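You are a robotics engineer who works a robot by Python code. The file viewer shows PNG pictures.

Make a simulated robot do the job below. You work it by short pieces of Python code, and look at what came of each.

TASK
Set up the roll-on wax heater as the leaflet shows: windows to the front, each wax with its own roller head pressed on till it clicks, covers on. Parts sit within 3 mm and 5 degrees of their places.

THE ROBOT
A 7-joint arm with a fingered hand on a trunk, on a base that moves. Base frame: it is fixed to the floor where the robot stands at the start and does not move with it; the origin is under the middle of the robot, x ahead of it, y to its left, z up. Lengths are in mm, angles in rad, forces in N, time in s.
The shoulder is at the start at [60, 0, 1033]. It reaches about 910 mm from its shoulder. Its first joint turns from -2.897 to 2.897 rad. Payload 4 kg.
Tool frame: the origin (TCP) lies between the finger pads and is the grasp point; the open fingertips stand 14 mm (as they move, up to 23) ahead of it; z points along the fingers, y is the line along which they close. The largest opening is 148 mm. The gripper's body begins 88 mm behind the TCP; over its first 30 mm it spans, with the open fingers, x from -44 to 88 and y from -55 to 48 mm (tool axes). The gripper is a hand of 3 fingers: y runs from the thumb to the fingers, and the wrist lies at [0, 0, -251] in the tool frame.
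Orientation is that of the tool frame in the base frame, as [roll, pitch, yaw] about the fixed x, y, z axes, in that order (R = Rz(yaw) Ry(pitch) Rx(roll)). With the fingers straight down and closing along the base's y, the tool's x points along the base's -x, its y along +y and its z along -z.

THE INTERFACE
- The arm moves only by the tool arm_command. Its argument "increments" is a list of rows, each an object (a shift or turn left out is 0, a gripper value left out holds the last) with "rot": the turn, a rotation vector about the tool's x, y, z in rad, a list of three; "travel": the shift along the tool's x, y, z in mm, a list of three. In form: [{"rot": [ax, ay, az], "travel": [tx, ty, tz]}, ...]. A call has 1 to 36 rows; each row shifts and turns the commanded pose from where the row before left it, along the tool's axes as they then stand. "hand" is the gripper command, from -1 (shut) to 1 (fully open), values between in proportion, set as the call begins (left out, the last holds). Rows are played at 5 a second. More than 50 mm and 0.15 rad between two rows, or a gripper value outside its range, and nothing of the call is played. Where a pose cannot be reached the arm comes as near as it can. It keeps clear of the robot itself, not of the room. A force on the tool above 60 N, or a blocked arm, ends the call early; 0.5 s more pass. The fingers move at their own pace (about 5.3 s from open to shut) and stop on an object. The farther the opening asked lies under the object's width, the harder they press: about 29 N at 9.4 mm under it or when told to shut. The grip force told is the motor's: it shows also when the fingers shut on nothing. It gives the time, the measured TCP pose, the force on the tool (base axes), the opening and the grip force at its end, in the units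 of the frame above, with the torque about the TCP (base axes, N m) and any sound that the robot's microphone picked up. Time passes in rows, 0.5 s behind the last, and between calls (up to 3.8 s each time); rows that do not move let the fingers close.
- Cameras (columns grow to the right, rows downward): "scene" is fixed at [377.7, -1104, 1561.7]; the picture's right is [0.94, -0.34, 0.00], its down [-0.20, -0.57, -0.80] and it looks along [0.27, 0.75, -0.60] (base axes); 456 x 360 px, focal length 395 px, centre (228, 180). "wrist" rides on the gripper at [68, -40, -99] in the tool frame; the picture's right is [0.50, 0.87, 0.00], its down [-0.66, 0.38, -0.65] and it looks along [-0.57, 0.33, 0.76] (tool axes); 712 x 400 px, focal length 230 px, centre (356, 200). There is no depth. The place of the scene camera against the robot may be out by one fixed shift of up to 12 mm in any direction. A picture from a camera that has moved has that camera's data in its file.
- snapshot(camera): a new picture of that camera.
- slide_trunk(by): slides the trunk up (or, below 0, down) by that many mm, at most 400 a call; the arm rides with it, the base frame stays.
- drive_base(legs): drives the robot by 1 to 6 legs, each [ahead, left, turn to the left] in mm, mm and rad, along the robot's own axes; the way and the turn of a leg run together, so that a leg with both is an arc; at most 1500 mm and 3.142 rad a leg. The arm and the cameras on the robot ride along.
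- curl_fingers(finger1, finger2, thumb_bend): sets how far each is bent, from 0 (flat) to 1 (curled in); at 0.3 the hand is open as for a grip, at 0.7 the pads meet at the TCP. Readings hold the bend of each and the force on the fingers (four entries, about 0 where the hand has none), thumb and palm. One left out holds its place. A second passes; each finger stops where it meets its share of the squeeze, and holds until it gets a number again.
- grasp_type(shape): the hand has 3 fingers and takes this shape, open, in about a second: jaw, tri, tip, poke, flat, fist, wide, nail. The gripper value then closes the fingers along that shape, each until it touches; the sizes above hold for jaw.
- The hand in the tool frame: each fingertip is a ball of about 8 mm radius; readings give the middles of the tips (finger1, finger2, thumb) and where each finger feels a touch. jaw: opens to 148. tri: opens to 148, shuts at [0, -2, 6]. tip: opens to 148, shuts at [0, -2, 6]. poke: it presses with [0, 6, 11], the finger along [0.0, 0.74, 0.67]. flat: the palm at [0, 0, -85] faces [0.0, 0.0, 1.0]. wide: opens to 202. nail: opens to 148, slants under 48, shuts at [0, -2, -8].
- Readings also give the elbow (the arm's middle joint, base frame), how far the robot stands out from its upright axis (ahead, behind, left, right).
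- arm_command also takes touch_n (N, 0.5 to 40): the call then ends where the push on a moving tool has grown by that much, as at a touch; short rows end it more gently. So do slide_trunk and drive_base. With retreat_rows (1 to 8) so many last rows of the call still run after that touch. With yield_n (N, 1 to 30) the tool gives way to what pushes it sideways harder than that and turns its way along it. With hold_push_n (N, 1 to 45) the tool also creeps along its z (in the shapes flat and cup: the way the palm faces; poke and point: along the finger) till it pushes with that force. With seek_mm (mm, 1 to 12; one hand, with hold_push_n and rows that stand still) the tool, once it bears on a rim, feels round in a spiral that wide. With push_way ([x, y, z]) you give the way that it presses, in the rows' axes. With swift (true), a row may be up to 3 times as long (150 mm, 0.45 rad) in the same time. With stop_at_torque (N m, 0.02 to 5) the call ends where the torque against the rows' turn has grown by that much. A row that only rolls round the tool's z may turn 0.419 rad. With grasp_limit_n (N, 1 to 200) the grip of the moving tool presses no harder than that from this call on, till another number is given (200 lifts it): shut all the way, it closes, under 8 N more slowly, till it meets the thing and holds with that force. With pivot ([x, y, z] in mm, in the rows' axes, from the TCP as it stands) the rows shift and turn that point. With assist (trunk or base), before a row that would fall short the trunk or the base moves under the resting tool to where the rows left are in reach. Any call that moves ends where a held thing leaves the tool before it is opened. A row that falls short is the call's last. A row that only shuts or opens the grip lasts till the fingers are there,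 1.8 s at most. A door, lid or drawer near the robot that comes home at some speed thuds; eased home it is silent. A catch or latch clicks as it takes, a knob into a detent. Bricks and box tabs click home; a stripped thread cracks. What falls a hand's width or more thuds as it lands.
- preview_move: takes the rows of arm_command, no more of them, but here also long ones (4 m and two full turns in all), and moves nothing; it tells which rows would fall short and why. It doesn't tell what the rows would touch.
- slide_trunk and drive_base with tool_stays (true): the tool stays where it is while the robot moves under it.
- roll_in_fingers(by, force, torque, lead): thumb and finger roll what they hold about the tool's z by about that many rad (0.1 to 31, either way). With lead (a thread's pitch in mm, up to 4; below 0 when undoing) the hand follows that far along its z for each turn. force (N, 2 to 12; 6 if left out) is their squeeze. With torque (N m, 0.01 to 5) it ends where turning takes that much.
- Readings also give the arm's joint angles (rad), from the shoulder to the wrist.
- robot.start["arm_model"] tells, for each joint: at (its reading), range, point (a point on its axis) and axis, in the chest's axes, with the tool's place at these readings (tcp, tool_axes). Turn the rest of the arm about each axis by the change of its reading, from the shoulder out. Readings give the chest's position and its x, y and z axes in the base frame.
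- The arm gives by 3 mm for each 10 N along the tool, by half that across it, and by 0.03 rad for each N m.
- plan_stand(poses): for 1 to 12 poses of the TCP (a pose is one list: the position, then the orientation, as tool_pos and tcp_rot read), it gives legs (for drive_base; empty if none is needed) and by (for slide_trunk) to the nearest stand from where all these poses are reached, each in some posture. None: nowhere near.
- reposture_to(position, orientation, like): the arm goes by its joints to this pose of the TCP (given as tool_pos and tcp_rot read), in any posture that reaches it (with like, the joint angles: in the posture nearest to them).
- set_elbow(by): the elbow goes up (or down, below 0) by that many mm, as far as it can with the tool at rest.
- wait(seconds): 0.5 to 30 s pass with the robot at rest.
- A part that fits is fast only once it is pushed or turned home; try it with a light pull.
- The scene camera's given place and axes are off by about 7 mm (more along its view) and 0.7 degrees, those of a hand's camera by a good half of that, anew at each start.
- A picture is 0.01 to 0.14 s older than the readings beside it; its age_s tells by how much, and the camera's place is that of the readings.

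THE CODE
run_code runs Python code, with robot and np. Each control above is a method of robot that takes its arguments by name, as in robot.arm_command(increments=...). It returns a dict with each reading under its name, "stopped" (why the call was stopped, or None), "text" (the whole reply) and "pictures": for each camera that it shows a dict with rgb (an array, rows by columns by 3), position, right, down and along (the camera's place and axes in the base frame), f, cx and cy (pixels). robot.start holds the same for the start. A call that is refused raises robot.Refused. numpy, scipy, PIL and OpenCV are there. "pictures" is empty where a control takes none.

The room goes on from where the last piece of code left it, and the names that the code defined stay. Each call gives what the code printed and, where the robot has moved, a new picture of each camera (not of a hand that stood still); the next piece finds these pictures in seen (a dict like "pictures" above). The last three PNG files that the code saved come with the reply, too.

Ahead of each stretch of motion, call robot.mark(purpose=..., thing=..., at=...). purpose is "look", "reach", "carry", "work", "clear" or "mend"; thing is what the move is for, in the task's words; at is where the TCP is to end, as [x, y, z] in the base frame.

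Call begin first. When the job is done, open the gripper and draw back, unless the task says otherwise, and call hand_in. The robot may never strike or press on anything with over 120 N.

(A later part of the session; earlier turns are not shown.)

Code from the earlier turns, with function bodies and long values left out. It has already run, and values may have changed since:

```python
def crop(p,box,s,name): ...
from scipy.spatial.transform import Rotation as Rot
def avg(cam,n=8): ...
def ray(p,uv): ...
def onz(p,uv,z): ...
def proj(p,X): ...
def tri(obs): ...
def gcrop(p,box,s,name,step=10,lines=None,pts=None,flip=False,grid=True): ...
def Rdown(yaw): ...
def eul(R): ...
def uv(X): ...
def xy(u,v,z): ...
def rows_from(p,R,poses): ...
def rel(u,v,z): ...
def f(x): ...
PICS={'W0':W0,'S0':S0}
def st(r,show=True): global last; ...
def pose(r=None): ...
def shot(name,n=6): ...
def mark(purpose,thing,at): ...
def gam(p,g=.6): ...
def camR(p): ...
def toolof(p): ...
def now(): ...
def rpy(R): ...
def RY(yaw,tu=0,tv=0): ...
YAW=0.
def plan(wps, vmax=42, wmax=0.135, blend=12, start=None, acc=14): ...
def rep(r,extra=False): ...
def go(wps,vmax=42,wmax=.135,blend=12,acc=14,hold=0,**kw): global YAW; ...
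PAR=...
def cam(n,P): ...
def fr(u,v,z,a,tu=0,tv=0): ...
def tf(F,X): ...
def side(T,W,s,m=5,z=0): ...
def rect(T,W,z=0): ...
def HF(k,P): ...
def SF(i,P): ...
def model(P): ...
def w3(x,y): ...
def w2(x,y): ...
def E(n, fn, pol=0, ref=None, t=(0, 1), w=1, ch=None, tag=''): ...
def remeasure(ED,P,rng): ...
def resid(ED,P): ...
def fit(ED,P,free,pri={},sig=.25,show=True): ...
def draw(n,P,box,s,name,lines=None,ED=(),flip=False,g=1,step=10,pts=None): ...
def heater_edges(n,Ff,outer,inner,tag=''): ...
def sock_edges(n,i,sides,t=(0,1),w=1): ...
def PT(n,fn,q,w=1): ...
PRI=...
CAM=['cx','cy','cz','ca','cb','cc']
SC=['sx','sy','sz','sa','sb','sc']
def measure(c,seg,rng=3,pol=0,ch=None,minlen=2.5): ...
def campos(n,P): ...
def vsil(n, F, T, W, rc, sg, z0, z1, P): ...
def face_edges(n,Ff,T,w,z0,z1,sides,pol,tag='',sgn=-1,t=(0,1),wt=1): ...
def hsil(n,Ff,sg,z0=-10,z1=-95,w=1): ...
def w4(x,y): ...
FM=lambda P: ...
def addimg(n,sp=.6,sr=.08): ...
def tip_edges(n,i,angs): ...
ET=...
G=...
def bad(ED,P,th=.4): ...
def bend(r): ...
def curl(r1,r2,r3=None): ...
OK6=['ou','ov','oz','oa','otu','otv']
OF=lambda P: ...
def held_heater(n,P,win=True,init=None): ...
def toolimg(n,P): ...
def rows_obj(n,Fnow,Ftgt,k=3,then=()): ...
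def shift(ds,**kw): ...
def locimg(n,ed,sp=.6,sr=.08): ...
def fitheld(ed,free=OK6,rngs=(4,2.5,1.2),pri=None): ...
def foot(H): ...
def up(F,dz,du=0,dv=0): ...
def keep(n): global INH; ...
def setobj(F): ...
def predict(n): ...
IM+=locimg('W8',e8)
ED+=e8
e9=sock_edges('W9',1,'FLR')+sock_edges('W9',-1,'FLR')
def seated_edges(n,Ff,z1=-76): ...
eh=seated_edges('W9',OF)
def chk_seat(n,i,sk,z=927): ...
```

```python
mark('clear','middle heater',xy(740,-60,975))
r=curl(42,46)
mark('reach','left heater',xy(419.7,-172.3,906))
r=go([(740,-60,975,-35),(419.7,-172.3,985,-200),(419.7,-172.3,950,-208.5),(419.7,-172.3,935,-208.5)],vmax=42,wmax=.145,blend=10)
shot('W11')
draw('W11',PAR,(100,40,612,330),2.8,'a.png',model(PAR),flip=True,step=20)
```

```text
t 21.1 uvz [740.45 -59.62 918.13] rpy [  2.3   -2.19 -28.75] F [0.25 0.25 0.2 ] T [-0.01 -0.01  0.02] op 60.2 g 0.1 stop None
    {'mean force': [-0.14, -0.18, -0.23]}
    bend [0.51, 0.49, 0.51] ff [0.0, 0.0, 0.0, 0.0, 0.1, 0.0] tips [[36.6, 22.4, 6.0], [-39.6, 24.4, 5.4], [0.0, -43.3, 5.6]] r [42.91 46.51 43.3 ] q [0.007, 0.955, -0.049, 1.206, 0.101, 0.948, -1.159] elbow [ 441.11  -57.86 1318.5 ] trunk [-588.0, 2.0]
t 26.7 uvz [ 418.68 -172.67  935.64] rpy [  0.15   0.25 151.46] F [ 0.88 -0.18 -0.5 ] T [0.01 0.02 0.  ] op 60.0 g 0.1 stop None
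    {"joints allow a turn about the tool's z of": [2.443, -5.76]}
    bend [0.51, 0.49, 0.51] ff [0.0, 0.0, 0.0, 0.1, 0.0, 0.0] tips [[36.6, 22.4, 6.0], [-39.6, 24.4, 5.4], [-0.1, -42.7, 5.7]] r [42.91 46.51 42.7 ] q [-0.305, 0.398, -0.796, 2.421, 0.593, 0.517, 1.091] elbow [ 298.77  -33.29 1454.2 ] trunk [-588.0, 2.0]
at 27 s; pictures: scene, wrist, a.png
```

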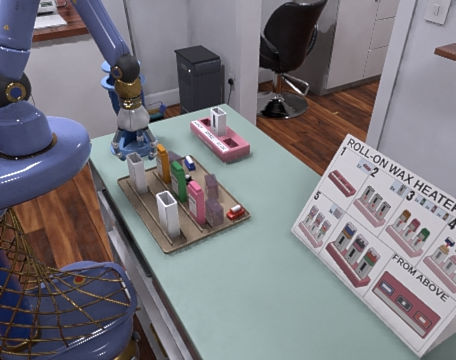

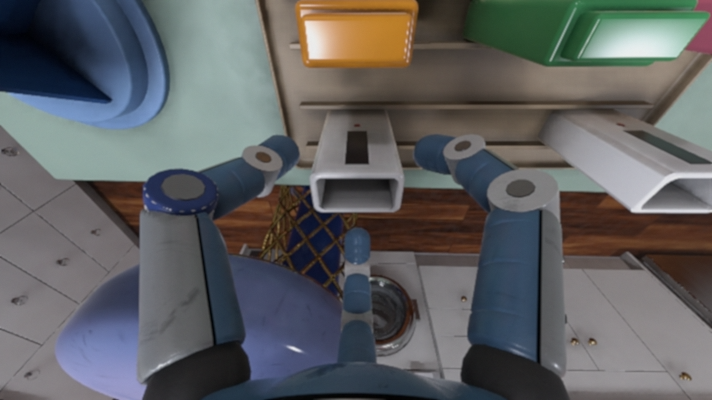

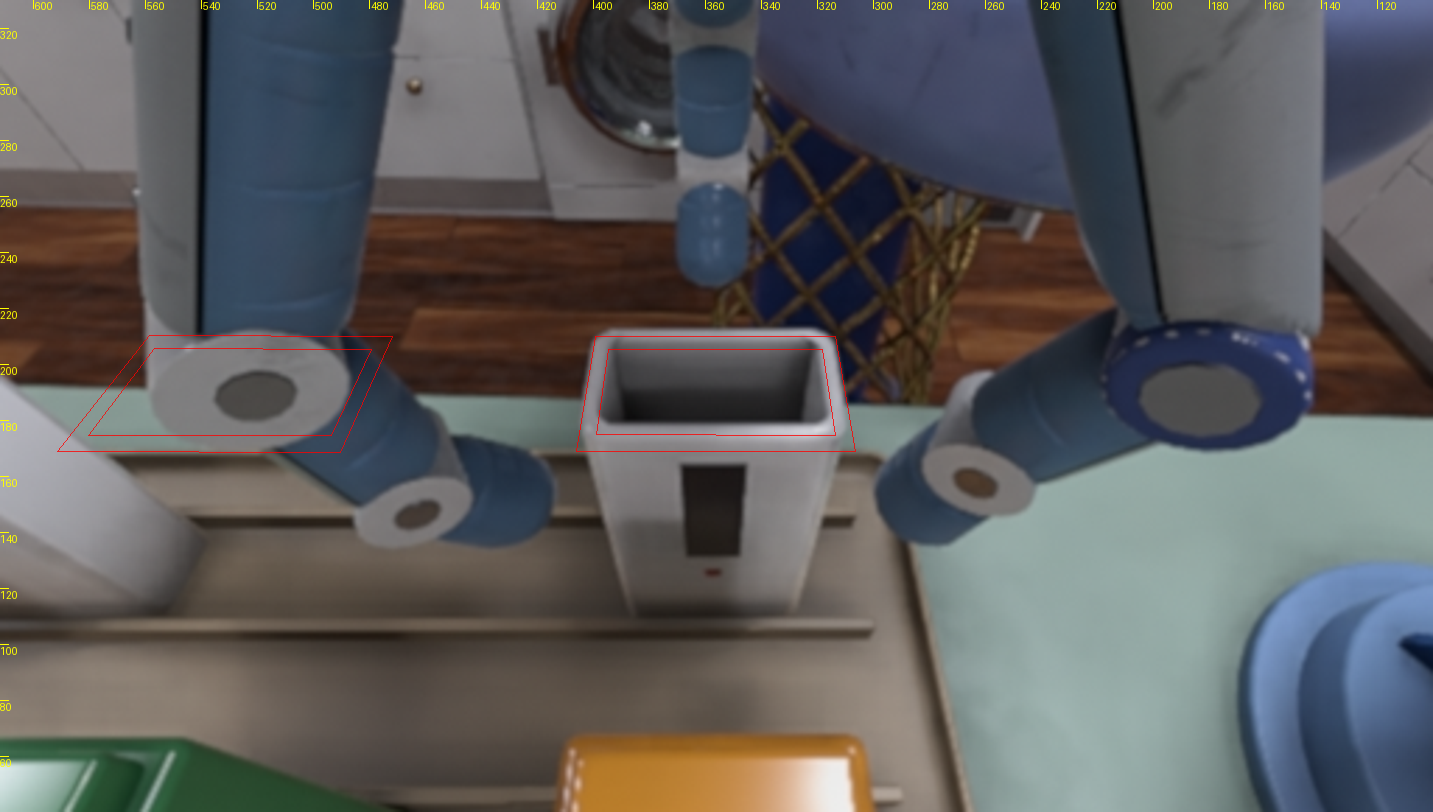

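```python
def flipF(F): return F[0],F[1]@np.diag([-1.,-1,1])
FLf=lambda P:flipF(HF('L',P));FRf=lambda P:flipF(HF('R',P))
IM+=addimg('W11');PAR['W11_x']=2.6
e11=heater_edges('W11',FLf,'BLR','F')+face_edges('W11',FLf,'hT','wW','w0','w1','TBLR',-1,'win')+hsil('W11',FLf,(1,-1),-30,-90)+face_edges('W11',FRf,'hT','wW','w0','w1','TBLR',-1,'win')+heater_edges('W11',FRf,'R','R')
for rng in (2.5,1.2):
    remeasure(e11,PAR,rng);fit(ED+ET+e11,PAR,CAM+SC+G+IM,PRI,show=rng<2)
ED+=e11;bad(e11,PAR)
gcrop(cam('W11',PAR),(280,0,712,110),3.3,'a.png',grid=False,step=20)
gcrop(cam('W4',PAR),(300,235,420,325),9,'b.png',grid=False,flip=True)
gcrop(cam('W3',PAR),(400,150,520,260),9,'c.png',grid=False,flip=True)
```

```text
n 570 med 0.08 rms 0.18 cx=0.62±0.22 cy=-0.69±0.39 cz=-2.01±0.70 ca=0.00±0.06 cb=-0.40±0.06 cc=0.00±0.07 sx=-7.57±3.35 sy=-6.85±2.64 sz=5.39±3.87 sa=-0.01±0.12 sb=-0.50±0.15 sc=-0.19±0.15 hW=59.53±0.13 hT=33.72±0.15 hz=919.27±0.74 hWi=52.22±0.14 hTi=25.33±0.13 Lu=404.24±0.34 Lv=-173.09±0.35 La=1.53±0.23 Mu=407.12±0.35 Mv=-282.81±0.28 Ma=1.49±0.19 Ru=410.16±0.42 Rv=-392.39±0.38 Ra=1.87±0.26 Bu=751.56±0.65 Bv=-58.08±0.49 Ba=0.14±0.11 Bz=845.76±0.97 pitch=85.17±0.26 sW=60.88±0.22 sT=34.83±0.16 wW=15.85±0.10 w0=9.19±0.17 w1=59.41±0.27 hr=5.41±0.24 tr=8.07±0.20 W0_x=-0.51±0.46 W0_y=-0.18±0.44 W0_z=-0.22±0.43 W0_a=0.02±0.05 W0_b=0.02±0.06 W0_c=-0.05±0.06 W1_x=-0.21±0.46 W1_y=-0.25±0.46 W1_z=-0.43±0.50 W1_a=0.02±0.06 W1_b=0.01±0.06 W1_c=-0.06±0.06 W2_x=0.00±0.40 W2_y=0.28±0.42 W2_z=-0.45±0.46 W2_a=0.05±0.06 W2_b=-0.00±0.05 W2_c=0.01±0.05 W3_x=0.39±0.31 W3_y=0.01±0.30 W3_z=0.68±0.29 W3_a=-0.03±0.05 W3_b=-0.02±0.05 W3_c=-0.06±0.04 W4_x=-0.14±0.33 W4_y=-0.22±0.30 W4_z=0.21±0.32 W4_a=-0.06±0.04 W4_b=-0.02±0.07 W4_c=0.03±0.05 W7_x=-0.09±0.45 W7_y=-0.39±0.45 W7_z=0.06±0.42 W7_a=-0.01±0.07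 W7_b=0.00±0.07 W7_c=-0.03±0.06 W8_x=-0.18±0.45 W8_y=0.57±0.45 W8_z=-0.61±0.42 W8_a=0.01±0.07 W8_b=0.03±0.07 W8_c=0.07±0.06 W11_x=0.76±0.53 W11_y=0.14±0.42 W11_z=0.76±0.33 W11_a=0.02±0.06 W11_b=-0.04±0.07 W11_c=0.04±0.05
[]
at 27 s; pictures: a.png, b.png, c.png
```

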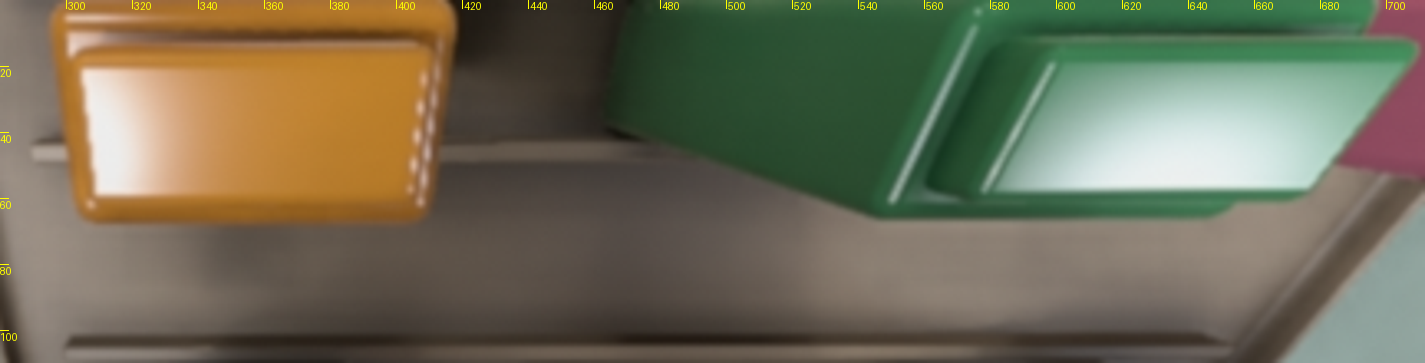

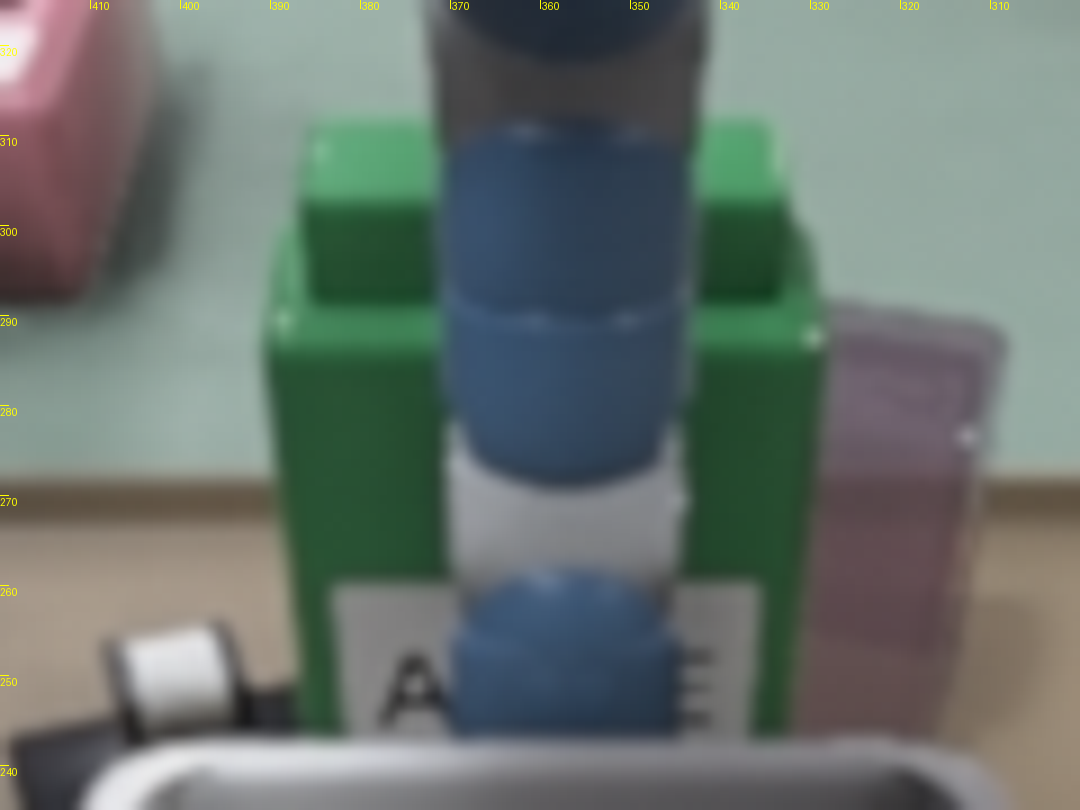

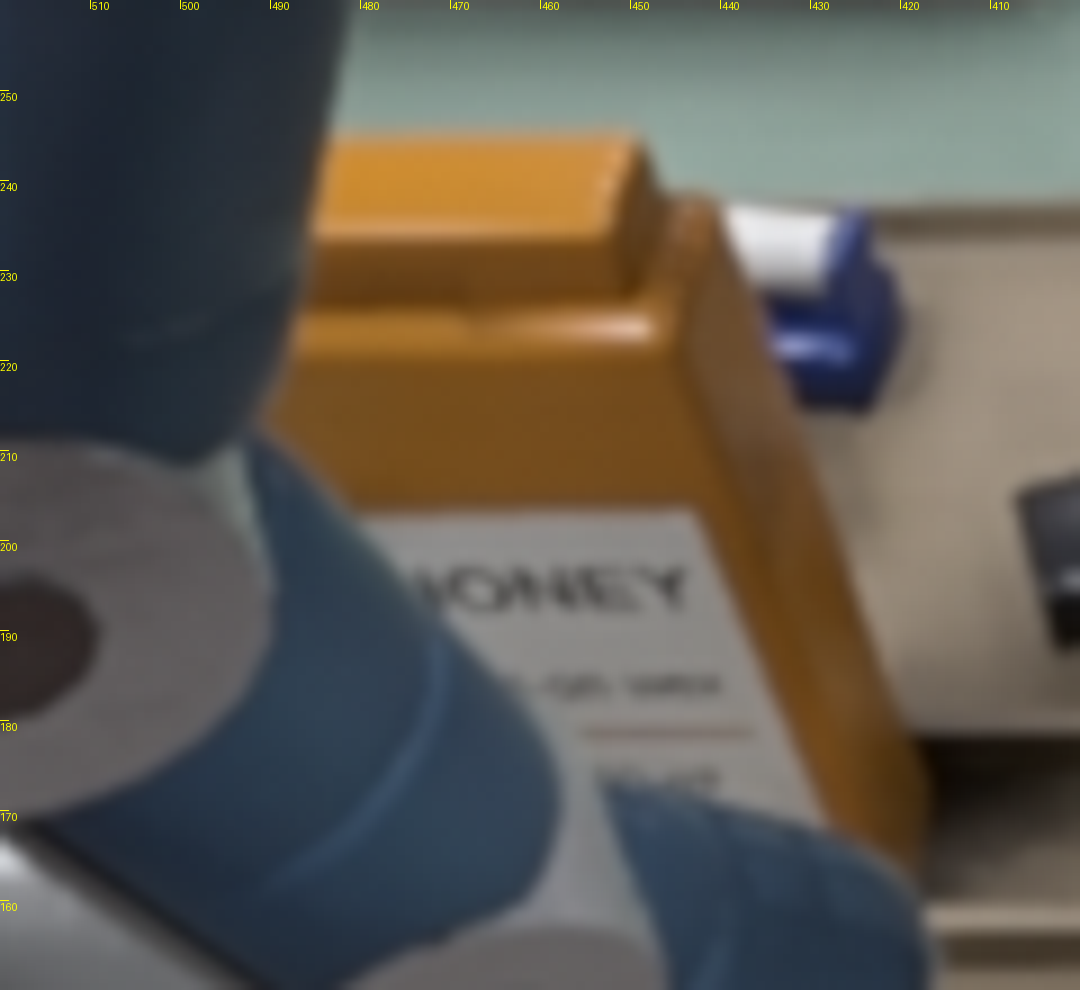

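```python
def go(wps,vmax=42,wmax=.14,blend=12,acc=14,hold=0,img=None,**kw):
    global YAW
    rows,Q=plan(wps,vmax,wmax,blend,acc=acc,start=toolimg(img,PAR) if img else None)
    rows+= [{'travel':[0,0,0]}]*hold
    assert len(rows)<=36,len(rows)
    pv=robot.preview_move(increments=rows)
    if 'every row is in reach' not in pv['text']: raise Exception(pv['text'])
    r=robot.arm_command(increments=rows,**kw);YAW=Q[-1,3]
    return rep(r,True)
r=go([(418.4,-172.7,907,-208.5)],vmax=15,acc=8,img='W11')
r=curl(19.5,31)
shot('W12');addimg('W12')
def held_heater(n,P,init=None,bot=True):
    p,R=toolof(PICS[n]);e=rpy(R);X=p+R@(init if init is not None else np.array([-.866*14,7,-12]))
    P.update(ou=X[0],ov=X[1],oz=X[2],oa=e[2]+30,otu=e[0],otv=e[1])
    ed=heater_edges(n,OF,'BLR','F')+face_edges(n,OF,'hT','wW','w0','w1','TB',-1,'win')+face_edges(n,OF,'hT','wW','w0','w1','LR',-1,'win',t=(.45,1))+hsil(n,OF,(1,-1),-62,-100)
    if bot: ed+=[E(n,lambda P:tf(OF(P),side(P['hT'],P['hW'],'F',8,-P['hH'])),1,lambda P:OF(P)[0],tag='bot')]
    return ed
eh=held_heater('W12',PAR,bot=False);fitheld(eh,rngs=(6,4,2.5,1.2))
draw('W12',PAR,(270,90,440,260),5,'a.png',[],eh,flip=True)
```

```text
t 27.8 uvz [ 417.91 -172.94  906.07] rpy [ -0.13  -0.17 151.45] F [ 0.92  0.02 -0.3 ] T [0.02 0.04 0.01] op 60.0 g 0.0 stop None
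    {"joints allow a turn about the tool's z of": [2.443, -5.76]}
    bend [0.51, 0.49, 0.51] ff [0.1, 0.0, 0.0, 0.0, 0.0, 0.1] tips [[36.6, 22.4, 6.0], [-39.6, 24.4, 5.4], [-0.1, -42.7, 5.7]] r [42.91 46.51 42.7 ] q [-0.178, 0.471, -0.654, 2.436, 0.742, 0.419, 0.956] elbow [ 324.58  -44.46 1439.4 ] trunk [-588.0, 2.0]
t 29.0 uvz [ 418.09 -172.98  906.03] rpy [ -0.12  -0.28 151.48] F [-0.55  0.31  1.  ] T [ 0.01 -0.03  0.02] op 17.4 g 8.9 stop None
    {'mean force': [-0.32, 0.31, -0.16], 'touch': [[10.5, 12.4, 4.8], [-25.5, 16.5, 6.1], [-4.9, -15.7, 6.2]]}
    bend [0.64, 0.55, 0.64] ff [2.9, 8.8, 0.0, 0.1, 5.9, 0.0] tips [[16.4, 8.8, 4.9], [-30.0, 19.5, 5.3], [-0.5, -19.0, 6.0]] r [18.61 35.78 19.01] q [-0.176, 0.469, -0.651, 2.436, 0.744, 0.417, 0.955] elbow [ 324.42  -41.68 1439.1 ] trunk [-588.0, 2.0]
n 38 med 0.07 rms 0.11 ou=404.92±0.17 ov=-176.00±0.08 oz=919.99±0.17 oa=182.28±0.29 otu=0.45±0.10 otv=0.29±0.15
[]
at 29 s; pictures: scene, wrist, a.png
```

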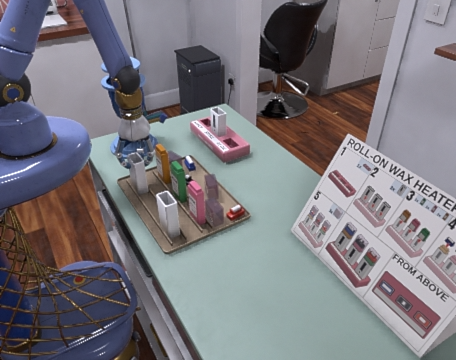

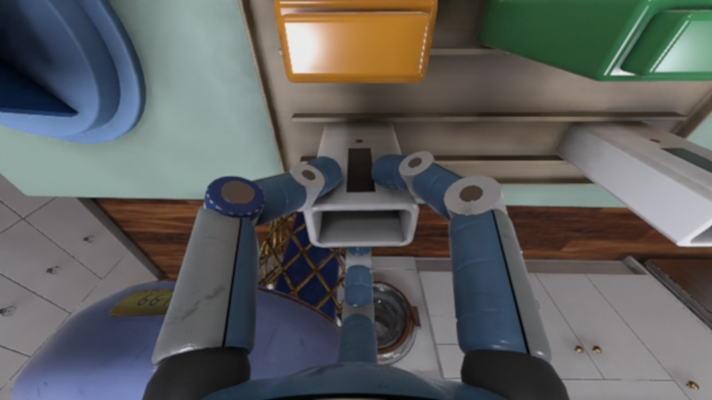

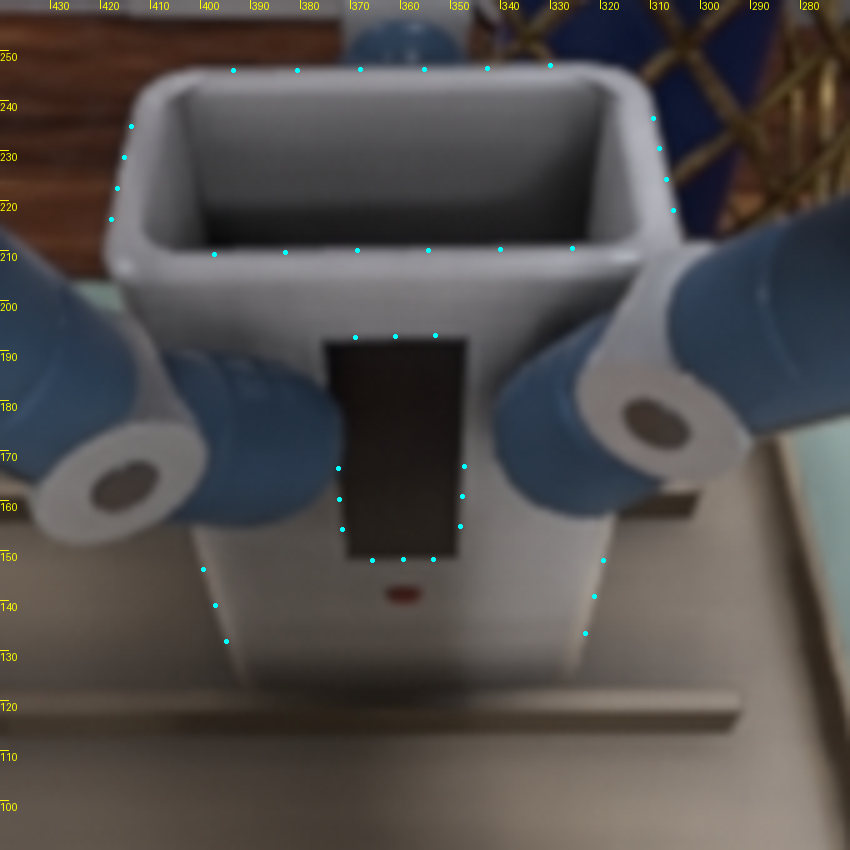

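```python
keep('W12')
def toolfor(Ftop,near=-30):
    R=Ftop[1]@INH[1].T;p=Ftop[0]-R@INH[0];e=rpy(R)
    return np.array([*p,e[2]+360*round((near-e[2])/360),e[0],e[1]])
T=toolfor(up(SF(1,PAR),PAR['hH']+7))+[0,0,2.5,0,0,-.7];print(T)
mark('carry','left heater',xy(T[0],T[1],918))
r=go([(418,-173,930,-208.5),(418,-173,1060,-180),(620,-95,1065,-95),(T[0]-5,T[1],1040,-40),T+[0,0,35,0,0,0],T],vmax=40,wmax=.147,acc=12,blend=10)
shot('W13');addimg('W13')
draw('W13',PAR,(180,40,540,300),3.5,'a.png',model(PAR),flip=True)
```

```text
[738.02  24.67 952.01 -30.66   0.59  -0.15]
t 34.5 uvz [739.12  25.93 953.24] rpy [  0.29  -0.1  -30.7 ] F [0.65 0.69 3.2 ] T [-0.01 -0.11  0.03] op 12.6 g 10.8 stop None
    {'touch': [[10.1, 9.5, 4.2], [-27.8, 12.0, 5.0], [-5.3, -14.4, 4.4]], "joints allow a turn about the tool's z of": [4.363, -2.443]}
    bend [0.67, 0.55, 0.64] ff [3.4, 10.7, 0.0, 0.0, 6.9, 0.0] tips [[15.2, 6.4, 4.4], [-32.0, 14.7, 6.6], [-0.2, -17.7, 5.4]] r [16.49 35.21 17.7 ] q [-0.258, 0.956, -0.258, 1.112, 0.244, 1.096, -1.037] elbow [ 431.94   13.12 1319.7 ] trunk [-588.0, 2.0]
at 35 s; pictures: scene, wrist, a.png
```

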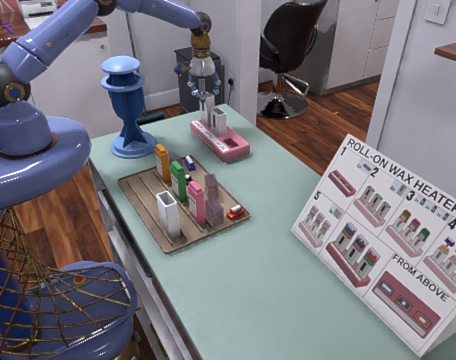

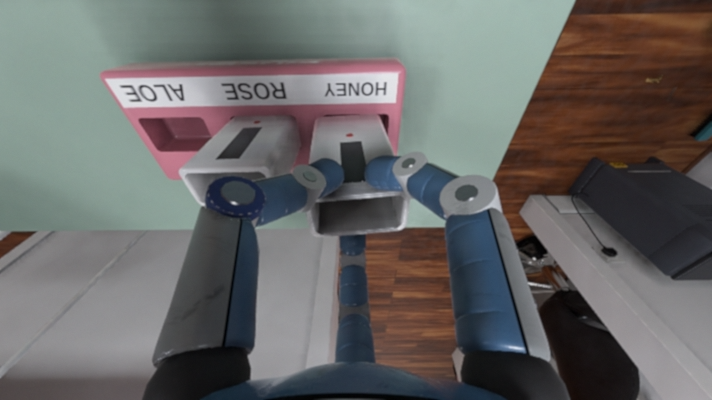

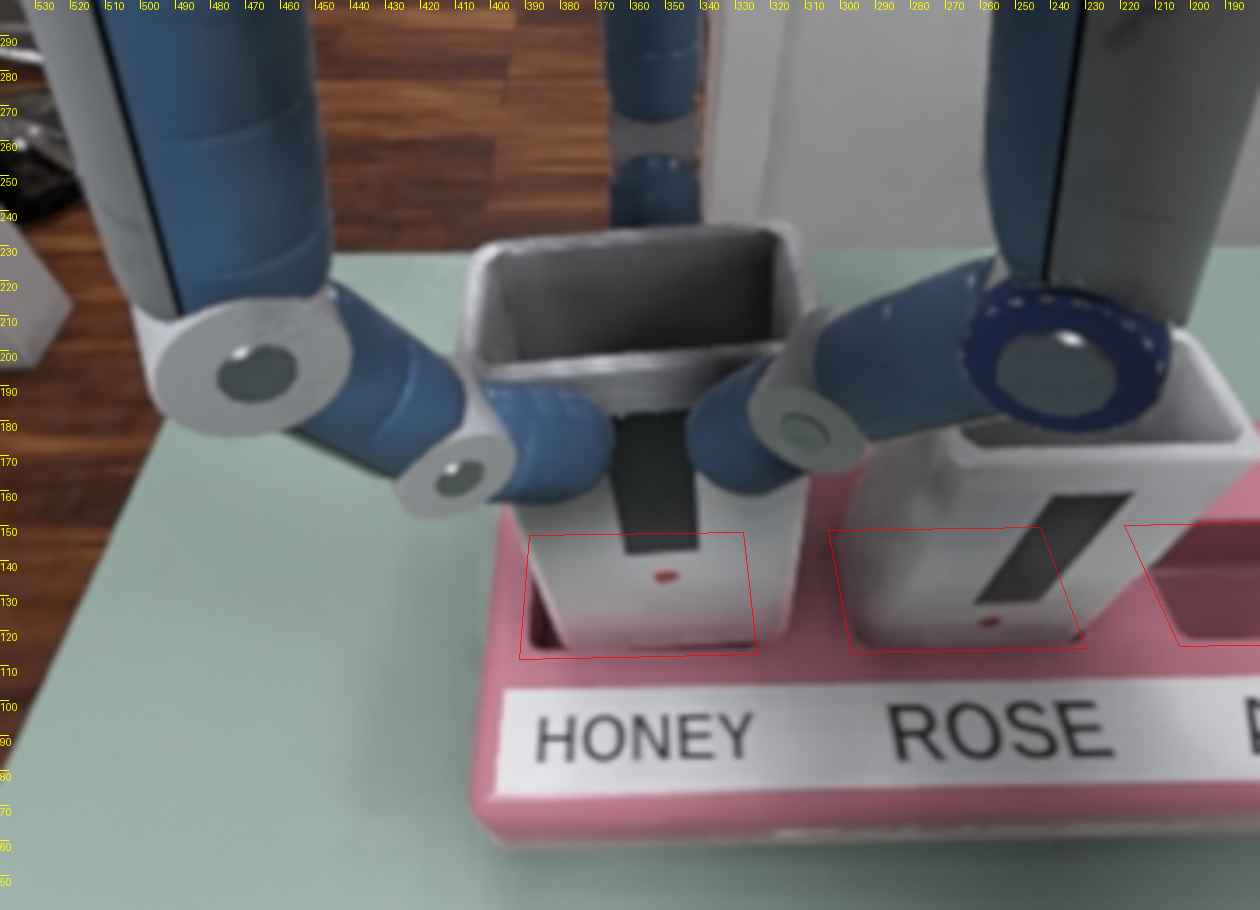

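```python
c=cam('W7',PAR)
for q in [(189,795),(1288,801),(1330,921),(145,914)]: print(onz(c,w4(*q),PAR['Bz']))
PAR.update(l0=28.5,l1=54.5,lW=246)
def BF(P): return SF(0,P)
def strip_edges(n,sides='FBLR',t=(0,1)):
    def seg(P,s):
        w=P['lW']/2;a,b=-P['l0'],-P['l1']
        return tf(BF(P),{'B':[[a,-w+4,0],[a,w-4,0]],'F':[[b,-w+4,0],[b,w-4,0]],'L':[[a-3,w,0],[b+3,w,0]],'R':[[a-3,-w,0],[b+3,-w,0]]}[s])
    return [E(n,lambda P,s=s:seg(P,s),1,lambda P:tf(BF(P),[-41,0,0]),tag='strip'+s,t=t if s in 'FB' else (0,1)) for s in sides]
es=sum([strip_edges(n) for n in('W7','W8','W9','W10')],[])
for rng in(4,2,1.2): remeasure(es,PAR,rng);fit(es,PAR,['l0','l1','lW'],show=rng<2)
e13=strip_edges('W13')+sock_edges('W13',-1,'FR');IM+=locimg('W13',e13,1,.12)
ED+=es+e13+sock_edges('W9',1,'FLR')+sock_edges('W9',-1,'FLR')+sock_edges('W10',1,'FLR')+sock_edges('W10',-1,'FLR');IM+=addimg('W9')+addimg('W10')
eh=held_heater('W13',PAR)
def w35(x,y): return (540-x/3.5,300-y/3.5)
ini=[PT('W13',lambda P,X=X:tf(OF(P),X),w35(*q)) for X,q in [([-17,8,-59.4],(625,554)),([-17,-8,-59.4],(699,549)),([-17,8,-9.2],(606,419)),([0,0,0],(638,300)),([-17,0,-110.5],(675,644)),([-12.6,0,0],(640,354))]]
fit(ini,PAR,OK6,sig=1);fitheld(eh,rngs=(3,2,1.2))
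print('foot',foot(PAR['hH'])[0],'socket',SF(1,PAR)[0])
draw('W13',PAR,(270,90,440,260),6,'a.png',[e['fn'](PAR) for e in eh],eh,flip=True)
```

```text
[724.45  62.28 845.76]
[ 725.21 -179.04  845.76]
[ 701.81 -178.68  845.76]
[701.29  62.17 845.76]
n 83 med 0.08 rms 0.21 l0=26.79±0.07 l1=55.78±0.07 lW=241.07±0.12
n 30 med 0.05 rms 0.11 W13_x=-1.40±0.40 W13_y=1.44±0.45 W13_z=0.44±0.36 W13_a=0.04±0.10 W13_b=0.03±0.10 W13_c=-0.01±0.06
n 12 med 0.45 rms 0.62 ou=754.41±2.87 ov=28.04±0.52 oz=953.92±3.51 oa=3.54±2.43 otu=-3.88±0.55 otv=0.47±1.09
n 33 med 0.16 rms 0.37 ou=751.51±0.26 ov=27.77±0.16 oz=957.80±0.30 oa=0.66±0.33 otu=-4.12±0.16 otv=-0.06±0.13
[('W13', 'oL', 0.61), ('W13', 'oR', -1.59)]
foot [751.64  19.82 847.42] socket [751.36  27.09 845.76]
at 35 s; pictures: a.png
```

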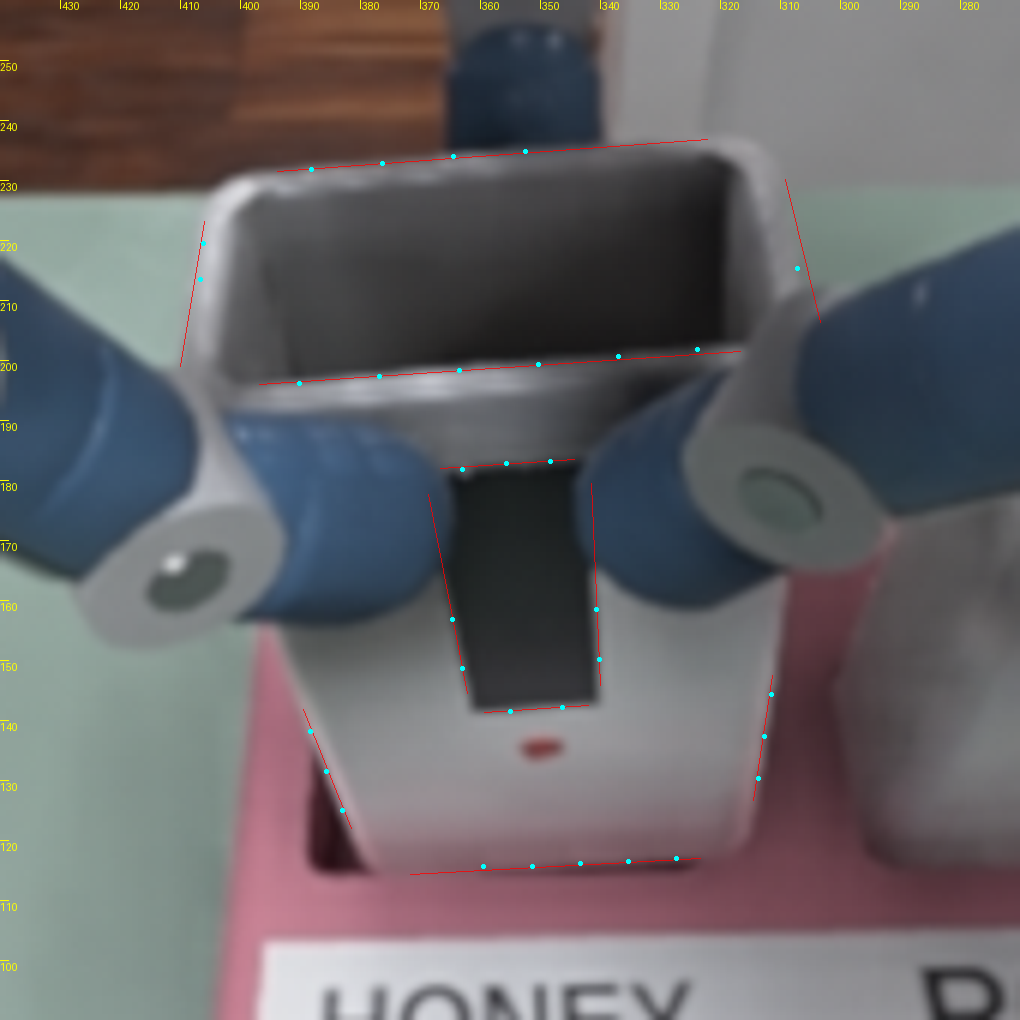

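```python
keep('W13')
def rows_objs(n,Fnow,Fs):
    p,R=toolimg(n,PAR);ps=[]
    for F in Fs:
        dR=F[1]@Fnow[1].T;ps.append((F[0]+dR@(p-Fnow[0]),dR@R))
    return rows_from(p,R,ps)
def lerp(A,B,s): return A[0]+s*(B[0]-A[0]),Rot.from_rotvec(s*Rot.from_matrix(B[1]@A[1].T).as_rotvec()).as_matrix()@A[1]
F0=foot(PAR['hH']);F1=up(SF(1,PAR),4)
mark('mend','left heater',xy(738,26,956))
r=rep(robot.arm_command(increments=rows_objs('W13',F0,[up(lerp(F0,F1,.1),3),up(lerp(F0,F1,.6),1.3),F1])),True)
shot('W14');e14=strip_edges('W14')+sock_edges('W14',-1,'FR');locimg('W14',e14,1,.12)
eh=held_heater('W14',PAR);predict('W14');print('pred',foot(PAR['hH'])[0]);fitheld(eh,rngs=(5,3,2,1.2))
print('foot',foot(PAR['hH'])[0],'socket',SF(1,PAR)[0])
draw('W14',PAR,(270,90,440,260),6,'a.png',[],eh,flip=True)
```

```text
t 35.6 uvz [737.05  25.23 954.78] rpy [  4.56  -0.07 -31.16] F [1.14 0.08 0.7 ] T [-0.05 -0.07  0.  ] op 12.7 g 10.5 stop None
    {'touch': [[10.2, 9.1, 3.6], [-27.8, 13.1, 6.6], [-4.7, -14.0, 5.1]], "joints allow a turn about the tool's z of": [4.363, -2.443]}
    bend [0.66, 0.55, 0.64] ff [3.1, 10.6, 0.0, 0.0, 7.0, 0.0] tips [[15.2, 6.4, 4.4], [-32.0, 14.7, 6.6], [-0.2, -17.7, 5.4]] r [16.49 35.21 17.7 ] q [-0.208, 0.944, -0.22, 1.127, 0.29, 1.091, -1.08] elbow [ 429.98   -0.77 1323.4 ] trunk [-588.0, 2.0]
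n 31 med 0.04 rms 0.09 W14_x=0.23±0.40 W14_y=0.64±0.46 W14_z=-0.12±0.34 W14_a=0.03±0.10 W14_b=-0.03±0.10 W14_c=-0.01±0.06
pred [751.31  26.12 848.23]
n 35 med 0.07 rms 0.15 ou=750.61±0.25 ov=26.81±0.16 oz=958.98±0.29 oa=0.97±0.31 otu=-3.70±0.15 otv=-0.35±0.12
[]
foot [751.29  19.68 848.55] socket [751.36  27.09 845.76]
at 36 s; pictures: scene, wrist, a.png
```

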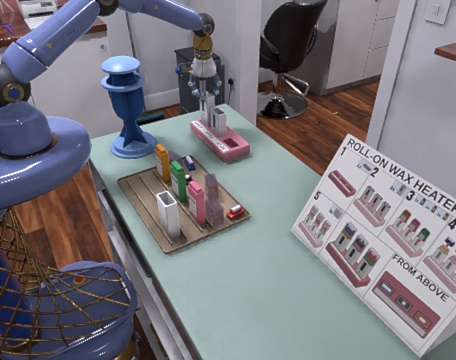

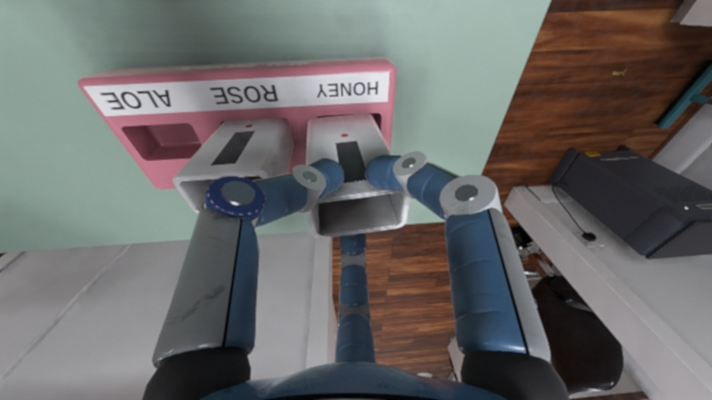

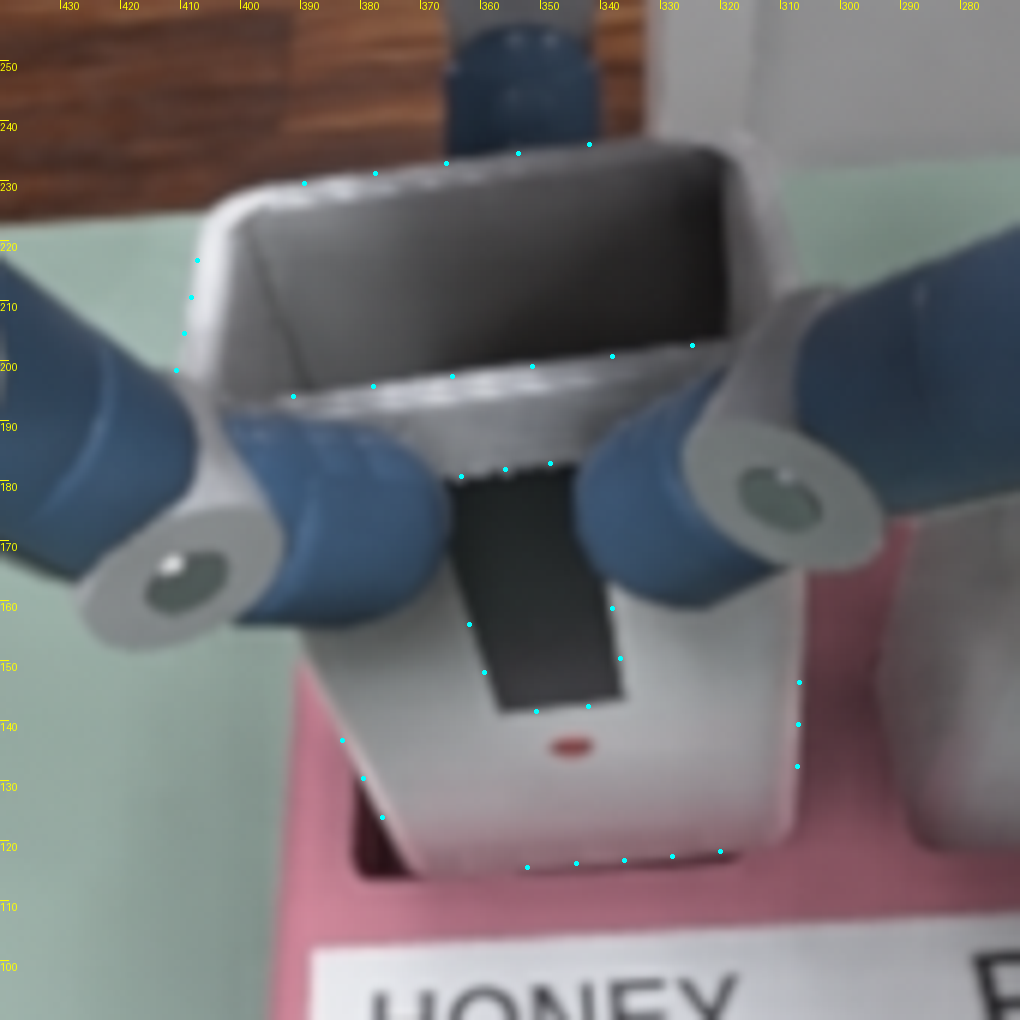

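```python
keep('W14');HT=115
F0=foot(HT);F1=up(SF(1,PAR),3.5)
r=rep(robot.arm_command(increments=rows_objs('W14',F0,[up(F0,4),up(F0,6),up(lerp(F0,F1,.5),3.5),F1])),True)
def look_heater(n,i,eds,rngs=(5,3,2,1.2)):
    shot(n);locimg(n,eds(n),1,.12)
    eh=held_heater(n,PAR);predict(n);print('pred',foot(HT)[0]);fitheld(eh,rngs=rngs);keep(n)
    print('foot',foot(HT)[0],'socket',SF(i,PAR)[0],'inhand',INH[0])
    draw(n,PAR,(270,90,440,260),5,'a.png',[],eh,flip=True)
look_heater('W15',1,lambda n:strip_edges(n)+sock_edges(n,-1,'FR'))
```

```text
t 36.8 uvz [740.01  25.68 958.41] rpy [  8.33   0.43 -32.24] F [ 0.06  0.29 -2.1 ] T [0.02 0.04 0.  ] op 12.7 g 10.1 stop None
    {'touch': [[10.0, 9.1, 4.0], [-27.8, 12.6, 5.8], [-4.5, -13.7, 5.2]], "joints allow a turn about the tool's z of": [4.363, -2.443]}
    bend [0.66, 0.55, 0.64] ff [3.4, 10.1, 0.0, 0.0, 6.6, 0.0] tips [[15.2, 6.4, 4.4], [-32.0, 14.7, 6.6], [-0.2, -17.7, 5.4]] r [16.49 35.21 17.7 ] q [-0.162, 0.944, -0.187, 1.112, 0.332, 1.114, -1.103] elbow [ 436.01  -10.44 1321.2 ] trunk [-588.0, 2.0]
n 31 med 0.03 rms 0.12 W15_x=-1.24±0.40 W15_y=0.76±0.48 W15_z=0.64±0.33 W15_a=0.01±0.10 W15_b=0.02±0.10 W15_c=0.00±0.06
pred [751.33  26.99 848.17]
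n 37 med 0.04 rms 0.07 ou=752.33±0.24 ov=26.43±0.16 oz=962.86±0.28 oa=0.31±0.30 otu=2.53±0.14 otv=1.29±0.12
[]
foot [749.73  31.5  848.  ] socket [751.36  27.09 845.76] inhand [-11.19   7.7   -3.91]
at 37 s; pictures: scene, wrist, a.png
```

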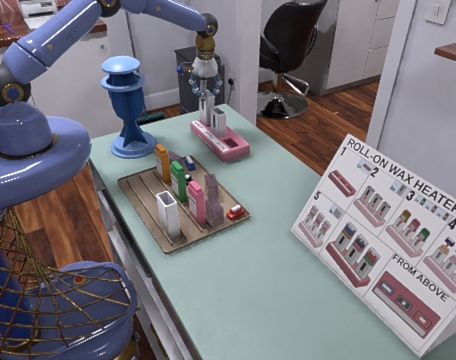

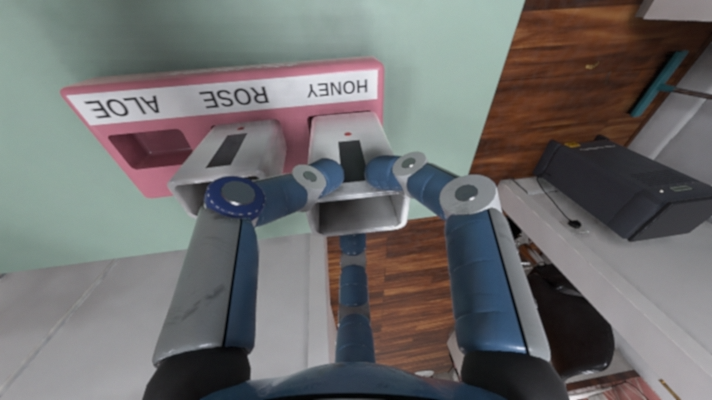

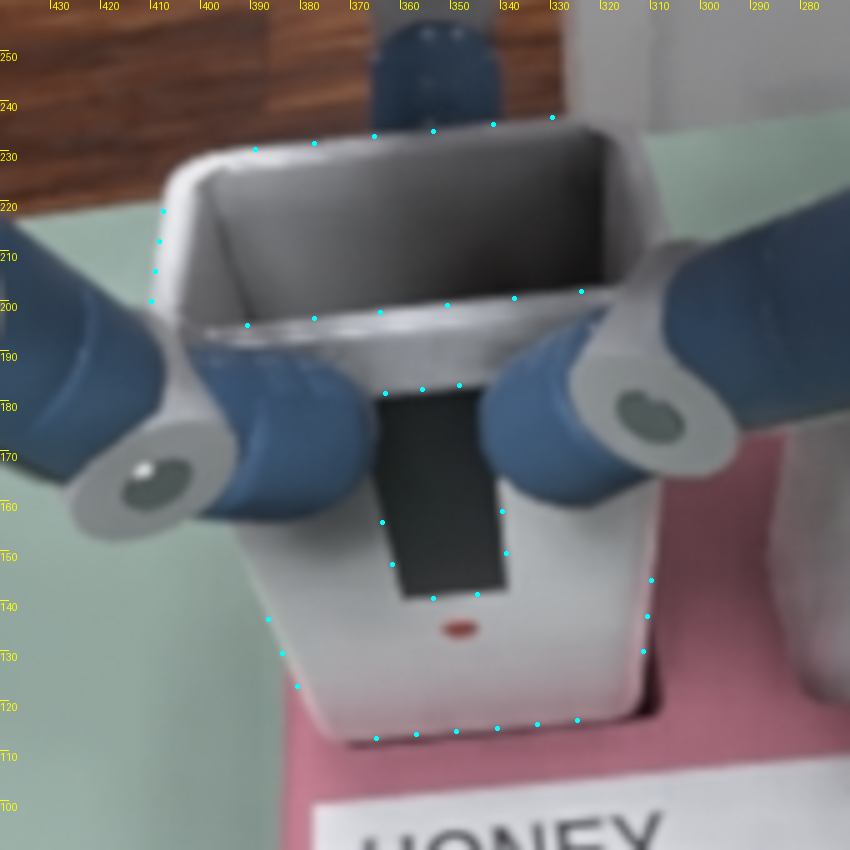

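```python
F0=foot(HT);F1=up(SF(1,PAR),2.5)
mark('carry','left heater',xy(739,26,925))
r=rep(robot.arm_command(increments=rows_objs('W15',F0,[up(lerp(F0,F1,.5),.5),F1])),True)
look_heater('W16',1,lambda n:strip_edges(n)+sock_edges(n,-1,'FR'))
```

```text
t 37.7 uvz [737.66  26.18 958.94] rpy [  5.58  -1.17 -31.96] F [ 0.47 -0.2  -1.3 ] T [-0.01  0.01  0.01] op 12.7 g 9.8 stop None
    {'touch': [[10.2, 8.7, 3.6], [-27.8, 12.9, 5.8], [-5.6, -13.5, 4.8]], "joints allow a turn about the tool's z of": [4.363, -2.443]}
    bend [0.66, 0.55, 0.64] ff [3.6, 10.1, 0.0, 0.0, 6.6, 0.1] tips [[15.2, 6.4, 4.4], [-32.0, 14.7, 6.6], [-0.2, -17.7, 5.4]] r [16.49 35.21 17.7 ] q [-0.201, 0.92, -0.209, 1.161, 0.302, 1.063, -1.079] elbow [ 429.55   -3.44 1332.2 ] trunk [-588.0, 2.0]
n 31 med 0.04 rms 0.08 W16_x=-0.51±0.40 W16_y=0.79±0.47 W16_z=0.39±0.34 W16_a=0.05±0.10 W16_b=-0.00±0.10 W16_c=-0.13±0.06
pred [751.39  26.66 848.57]
n 36 med 0.06 rms 0.12 ou=750.70±0.25 ov=27.02±0.15 oz=963.52±0.27 oa=0.33±0.30 otu=-0.10±0.14 otv=-0.26±0.12
[]
foot [751.22  26.81 848.52] socket [751.36  27.09 845.76] inhand [-11.25   7.68  -3.86]
at 38 s; pictures: scene, wrist, a.png
```

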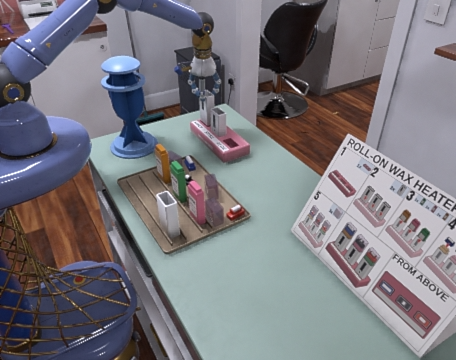

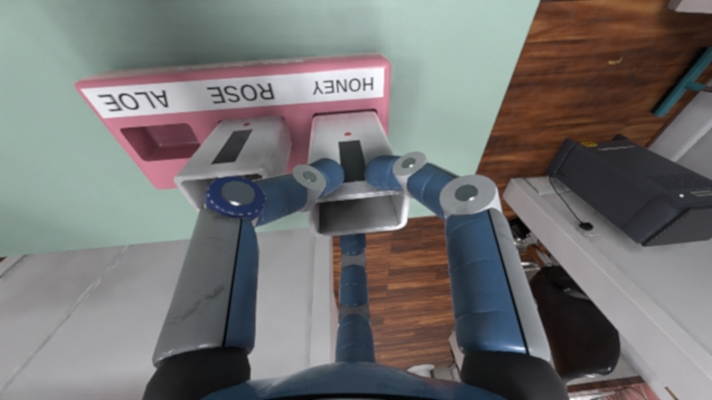

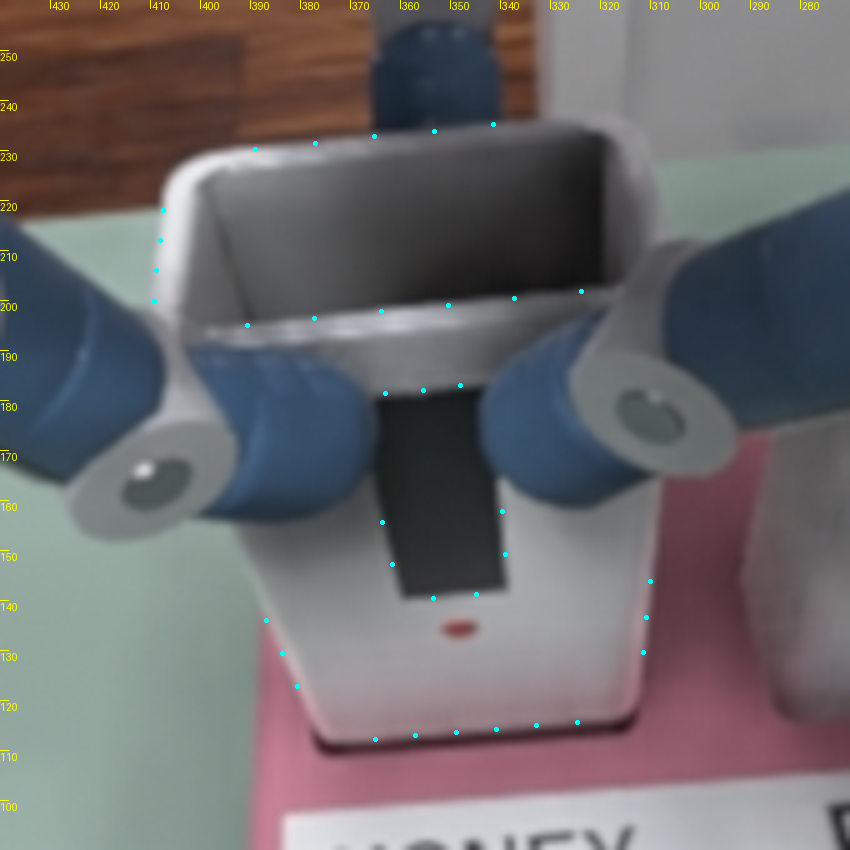

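```python
r=shift([(0,.2,-2)]+[(0,0,-2.5)]*2+[(0,0,-4.8)]*5+[(0,0,-2)]*4,touch_n=3.5)
def chk_seat(n,i,eds,z=930.4):
    shot(n);locimg(n,eds(n),1,.12)
    eh=seated_edges(n,OF);X=SF(i,PAR)[0];PAR.update(ou=X[0],ov=X[1],oz=z,oa=.3,otu=0,otv=0);fitheld(eh,rngs=(5,3,2,1.2))
    print('foot',foot(HT)[0]);draw(n,PAR,(270,90,440,260),4,'a.png',[],eh,flip=True)
chk_seat('W17',1,lambda n:strip_edges(n)+sock_edges(n,-1,'FR'))
```

```text
t 40.5 uvz [739.75  24.84 928.04] rpy [  5.51  -1.26 -32.12] F [ 1.06 -4.9   0.2 ] T [ 0.02  0.01 -0.02] op 34.9 g 4.1 stop stopped in row 12: the force on the tool changed by as much as was asked; the commanded pose now lies on the row's line, as far along as the tool got
    {'touch': [[20.3, 18.7, 7.2], [-22.6, 16.0, 6.4], None], "joints allow a turn about the tool's z of": [4.363, -2.443], 'stopped in row 12': "the force on the tool changed by as much as was asked; the commanded pose now lies on the row's line, as far along as the tool got"}
    bend [0.58, 0.56, 0.61] ff [3.0, 4.6, 0.0, 0.0, 0.1, 0.1] tips [[25.2, 16.6, 8.7], [-26.6, 18.5, 5.6], [0.2, -26.8, 7.3]] r [30.18 32.4  26.8 ] q [-0.192, 0.969, -0.195, 1.171, 0.305, 1.002, -1.087] elbow [ 436.91   -3.38 1314.3 ] trunk [-589.0, 1.0]
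n 31 med 0.03 rms 0.11 W17_x=-1.35±0.34 W17_y=1.03±0.43 W17_z=-0.86±0.32 W17_a=0.06±0.10 W17_b=0.05±0.10 W17_c=-0.07±0.06
n 30 med 0.07 rms 0.11 ou=749.24±0.24 ov=31.25±0.15 oz=931.85±0.27 oa=-0.22±0.33 otu=-2.37±0.19 otv=-1.21±0.17
[]
foot [751.68  26.5  816.97]
at 40 s; pictures: scene, wrist, a.png
```

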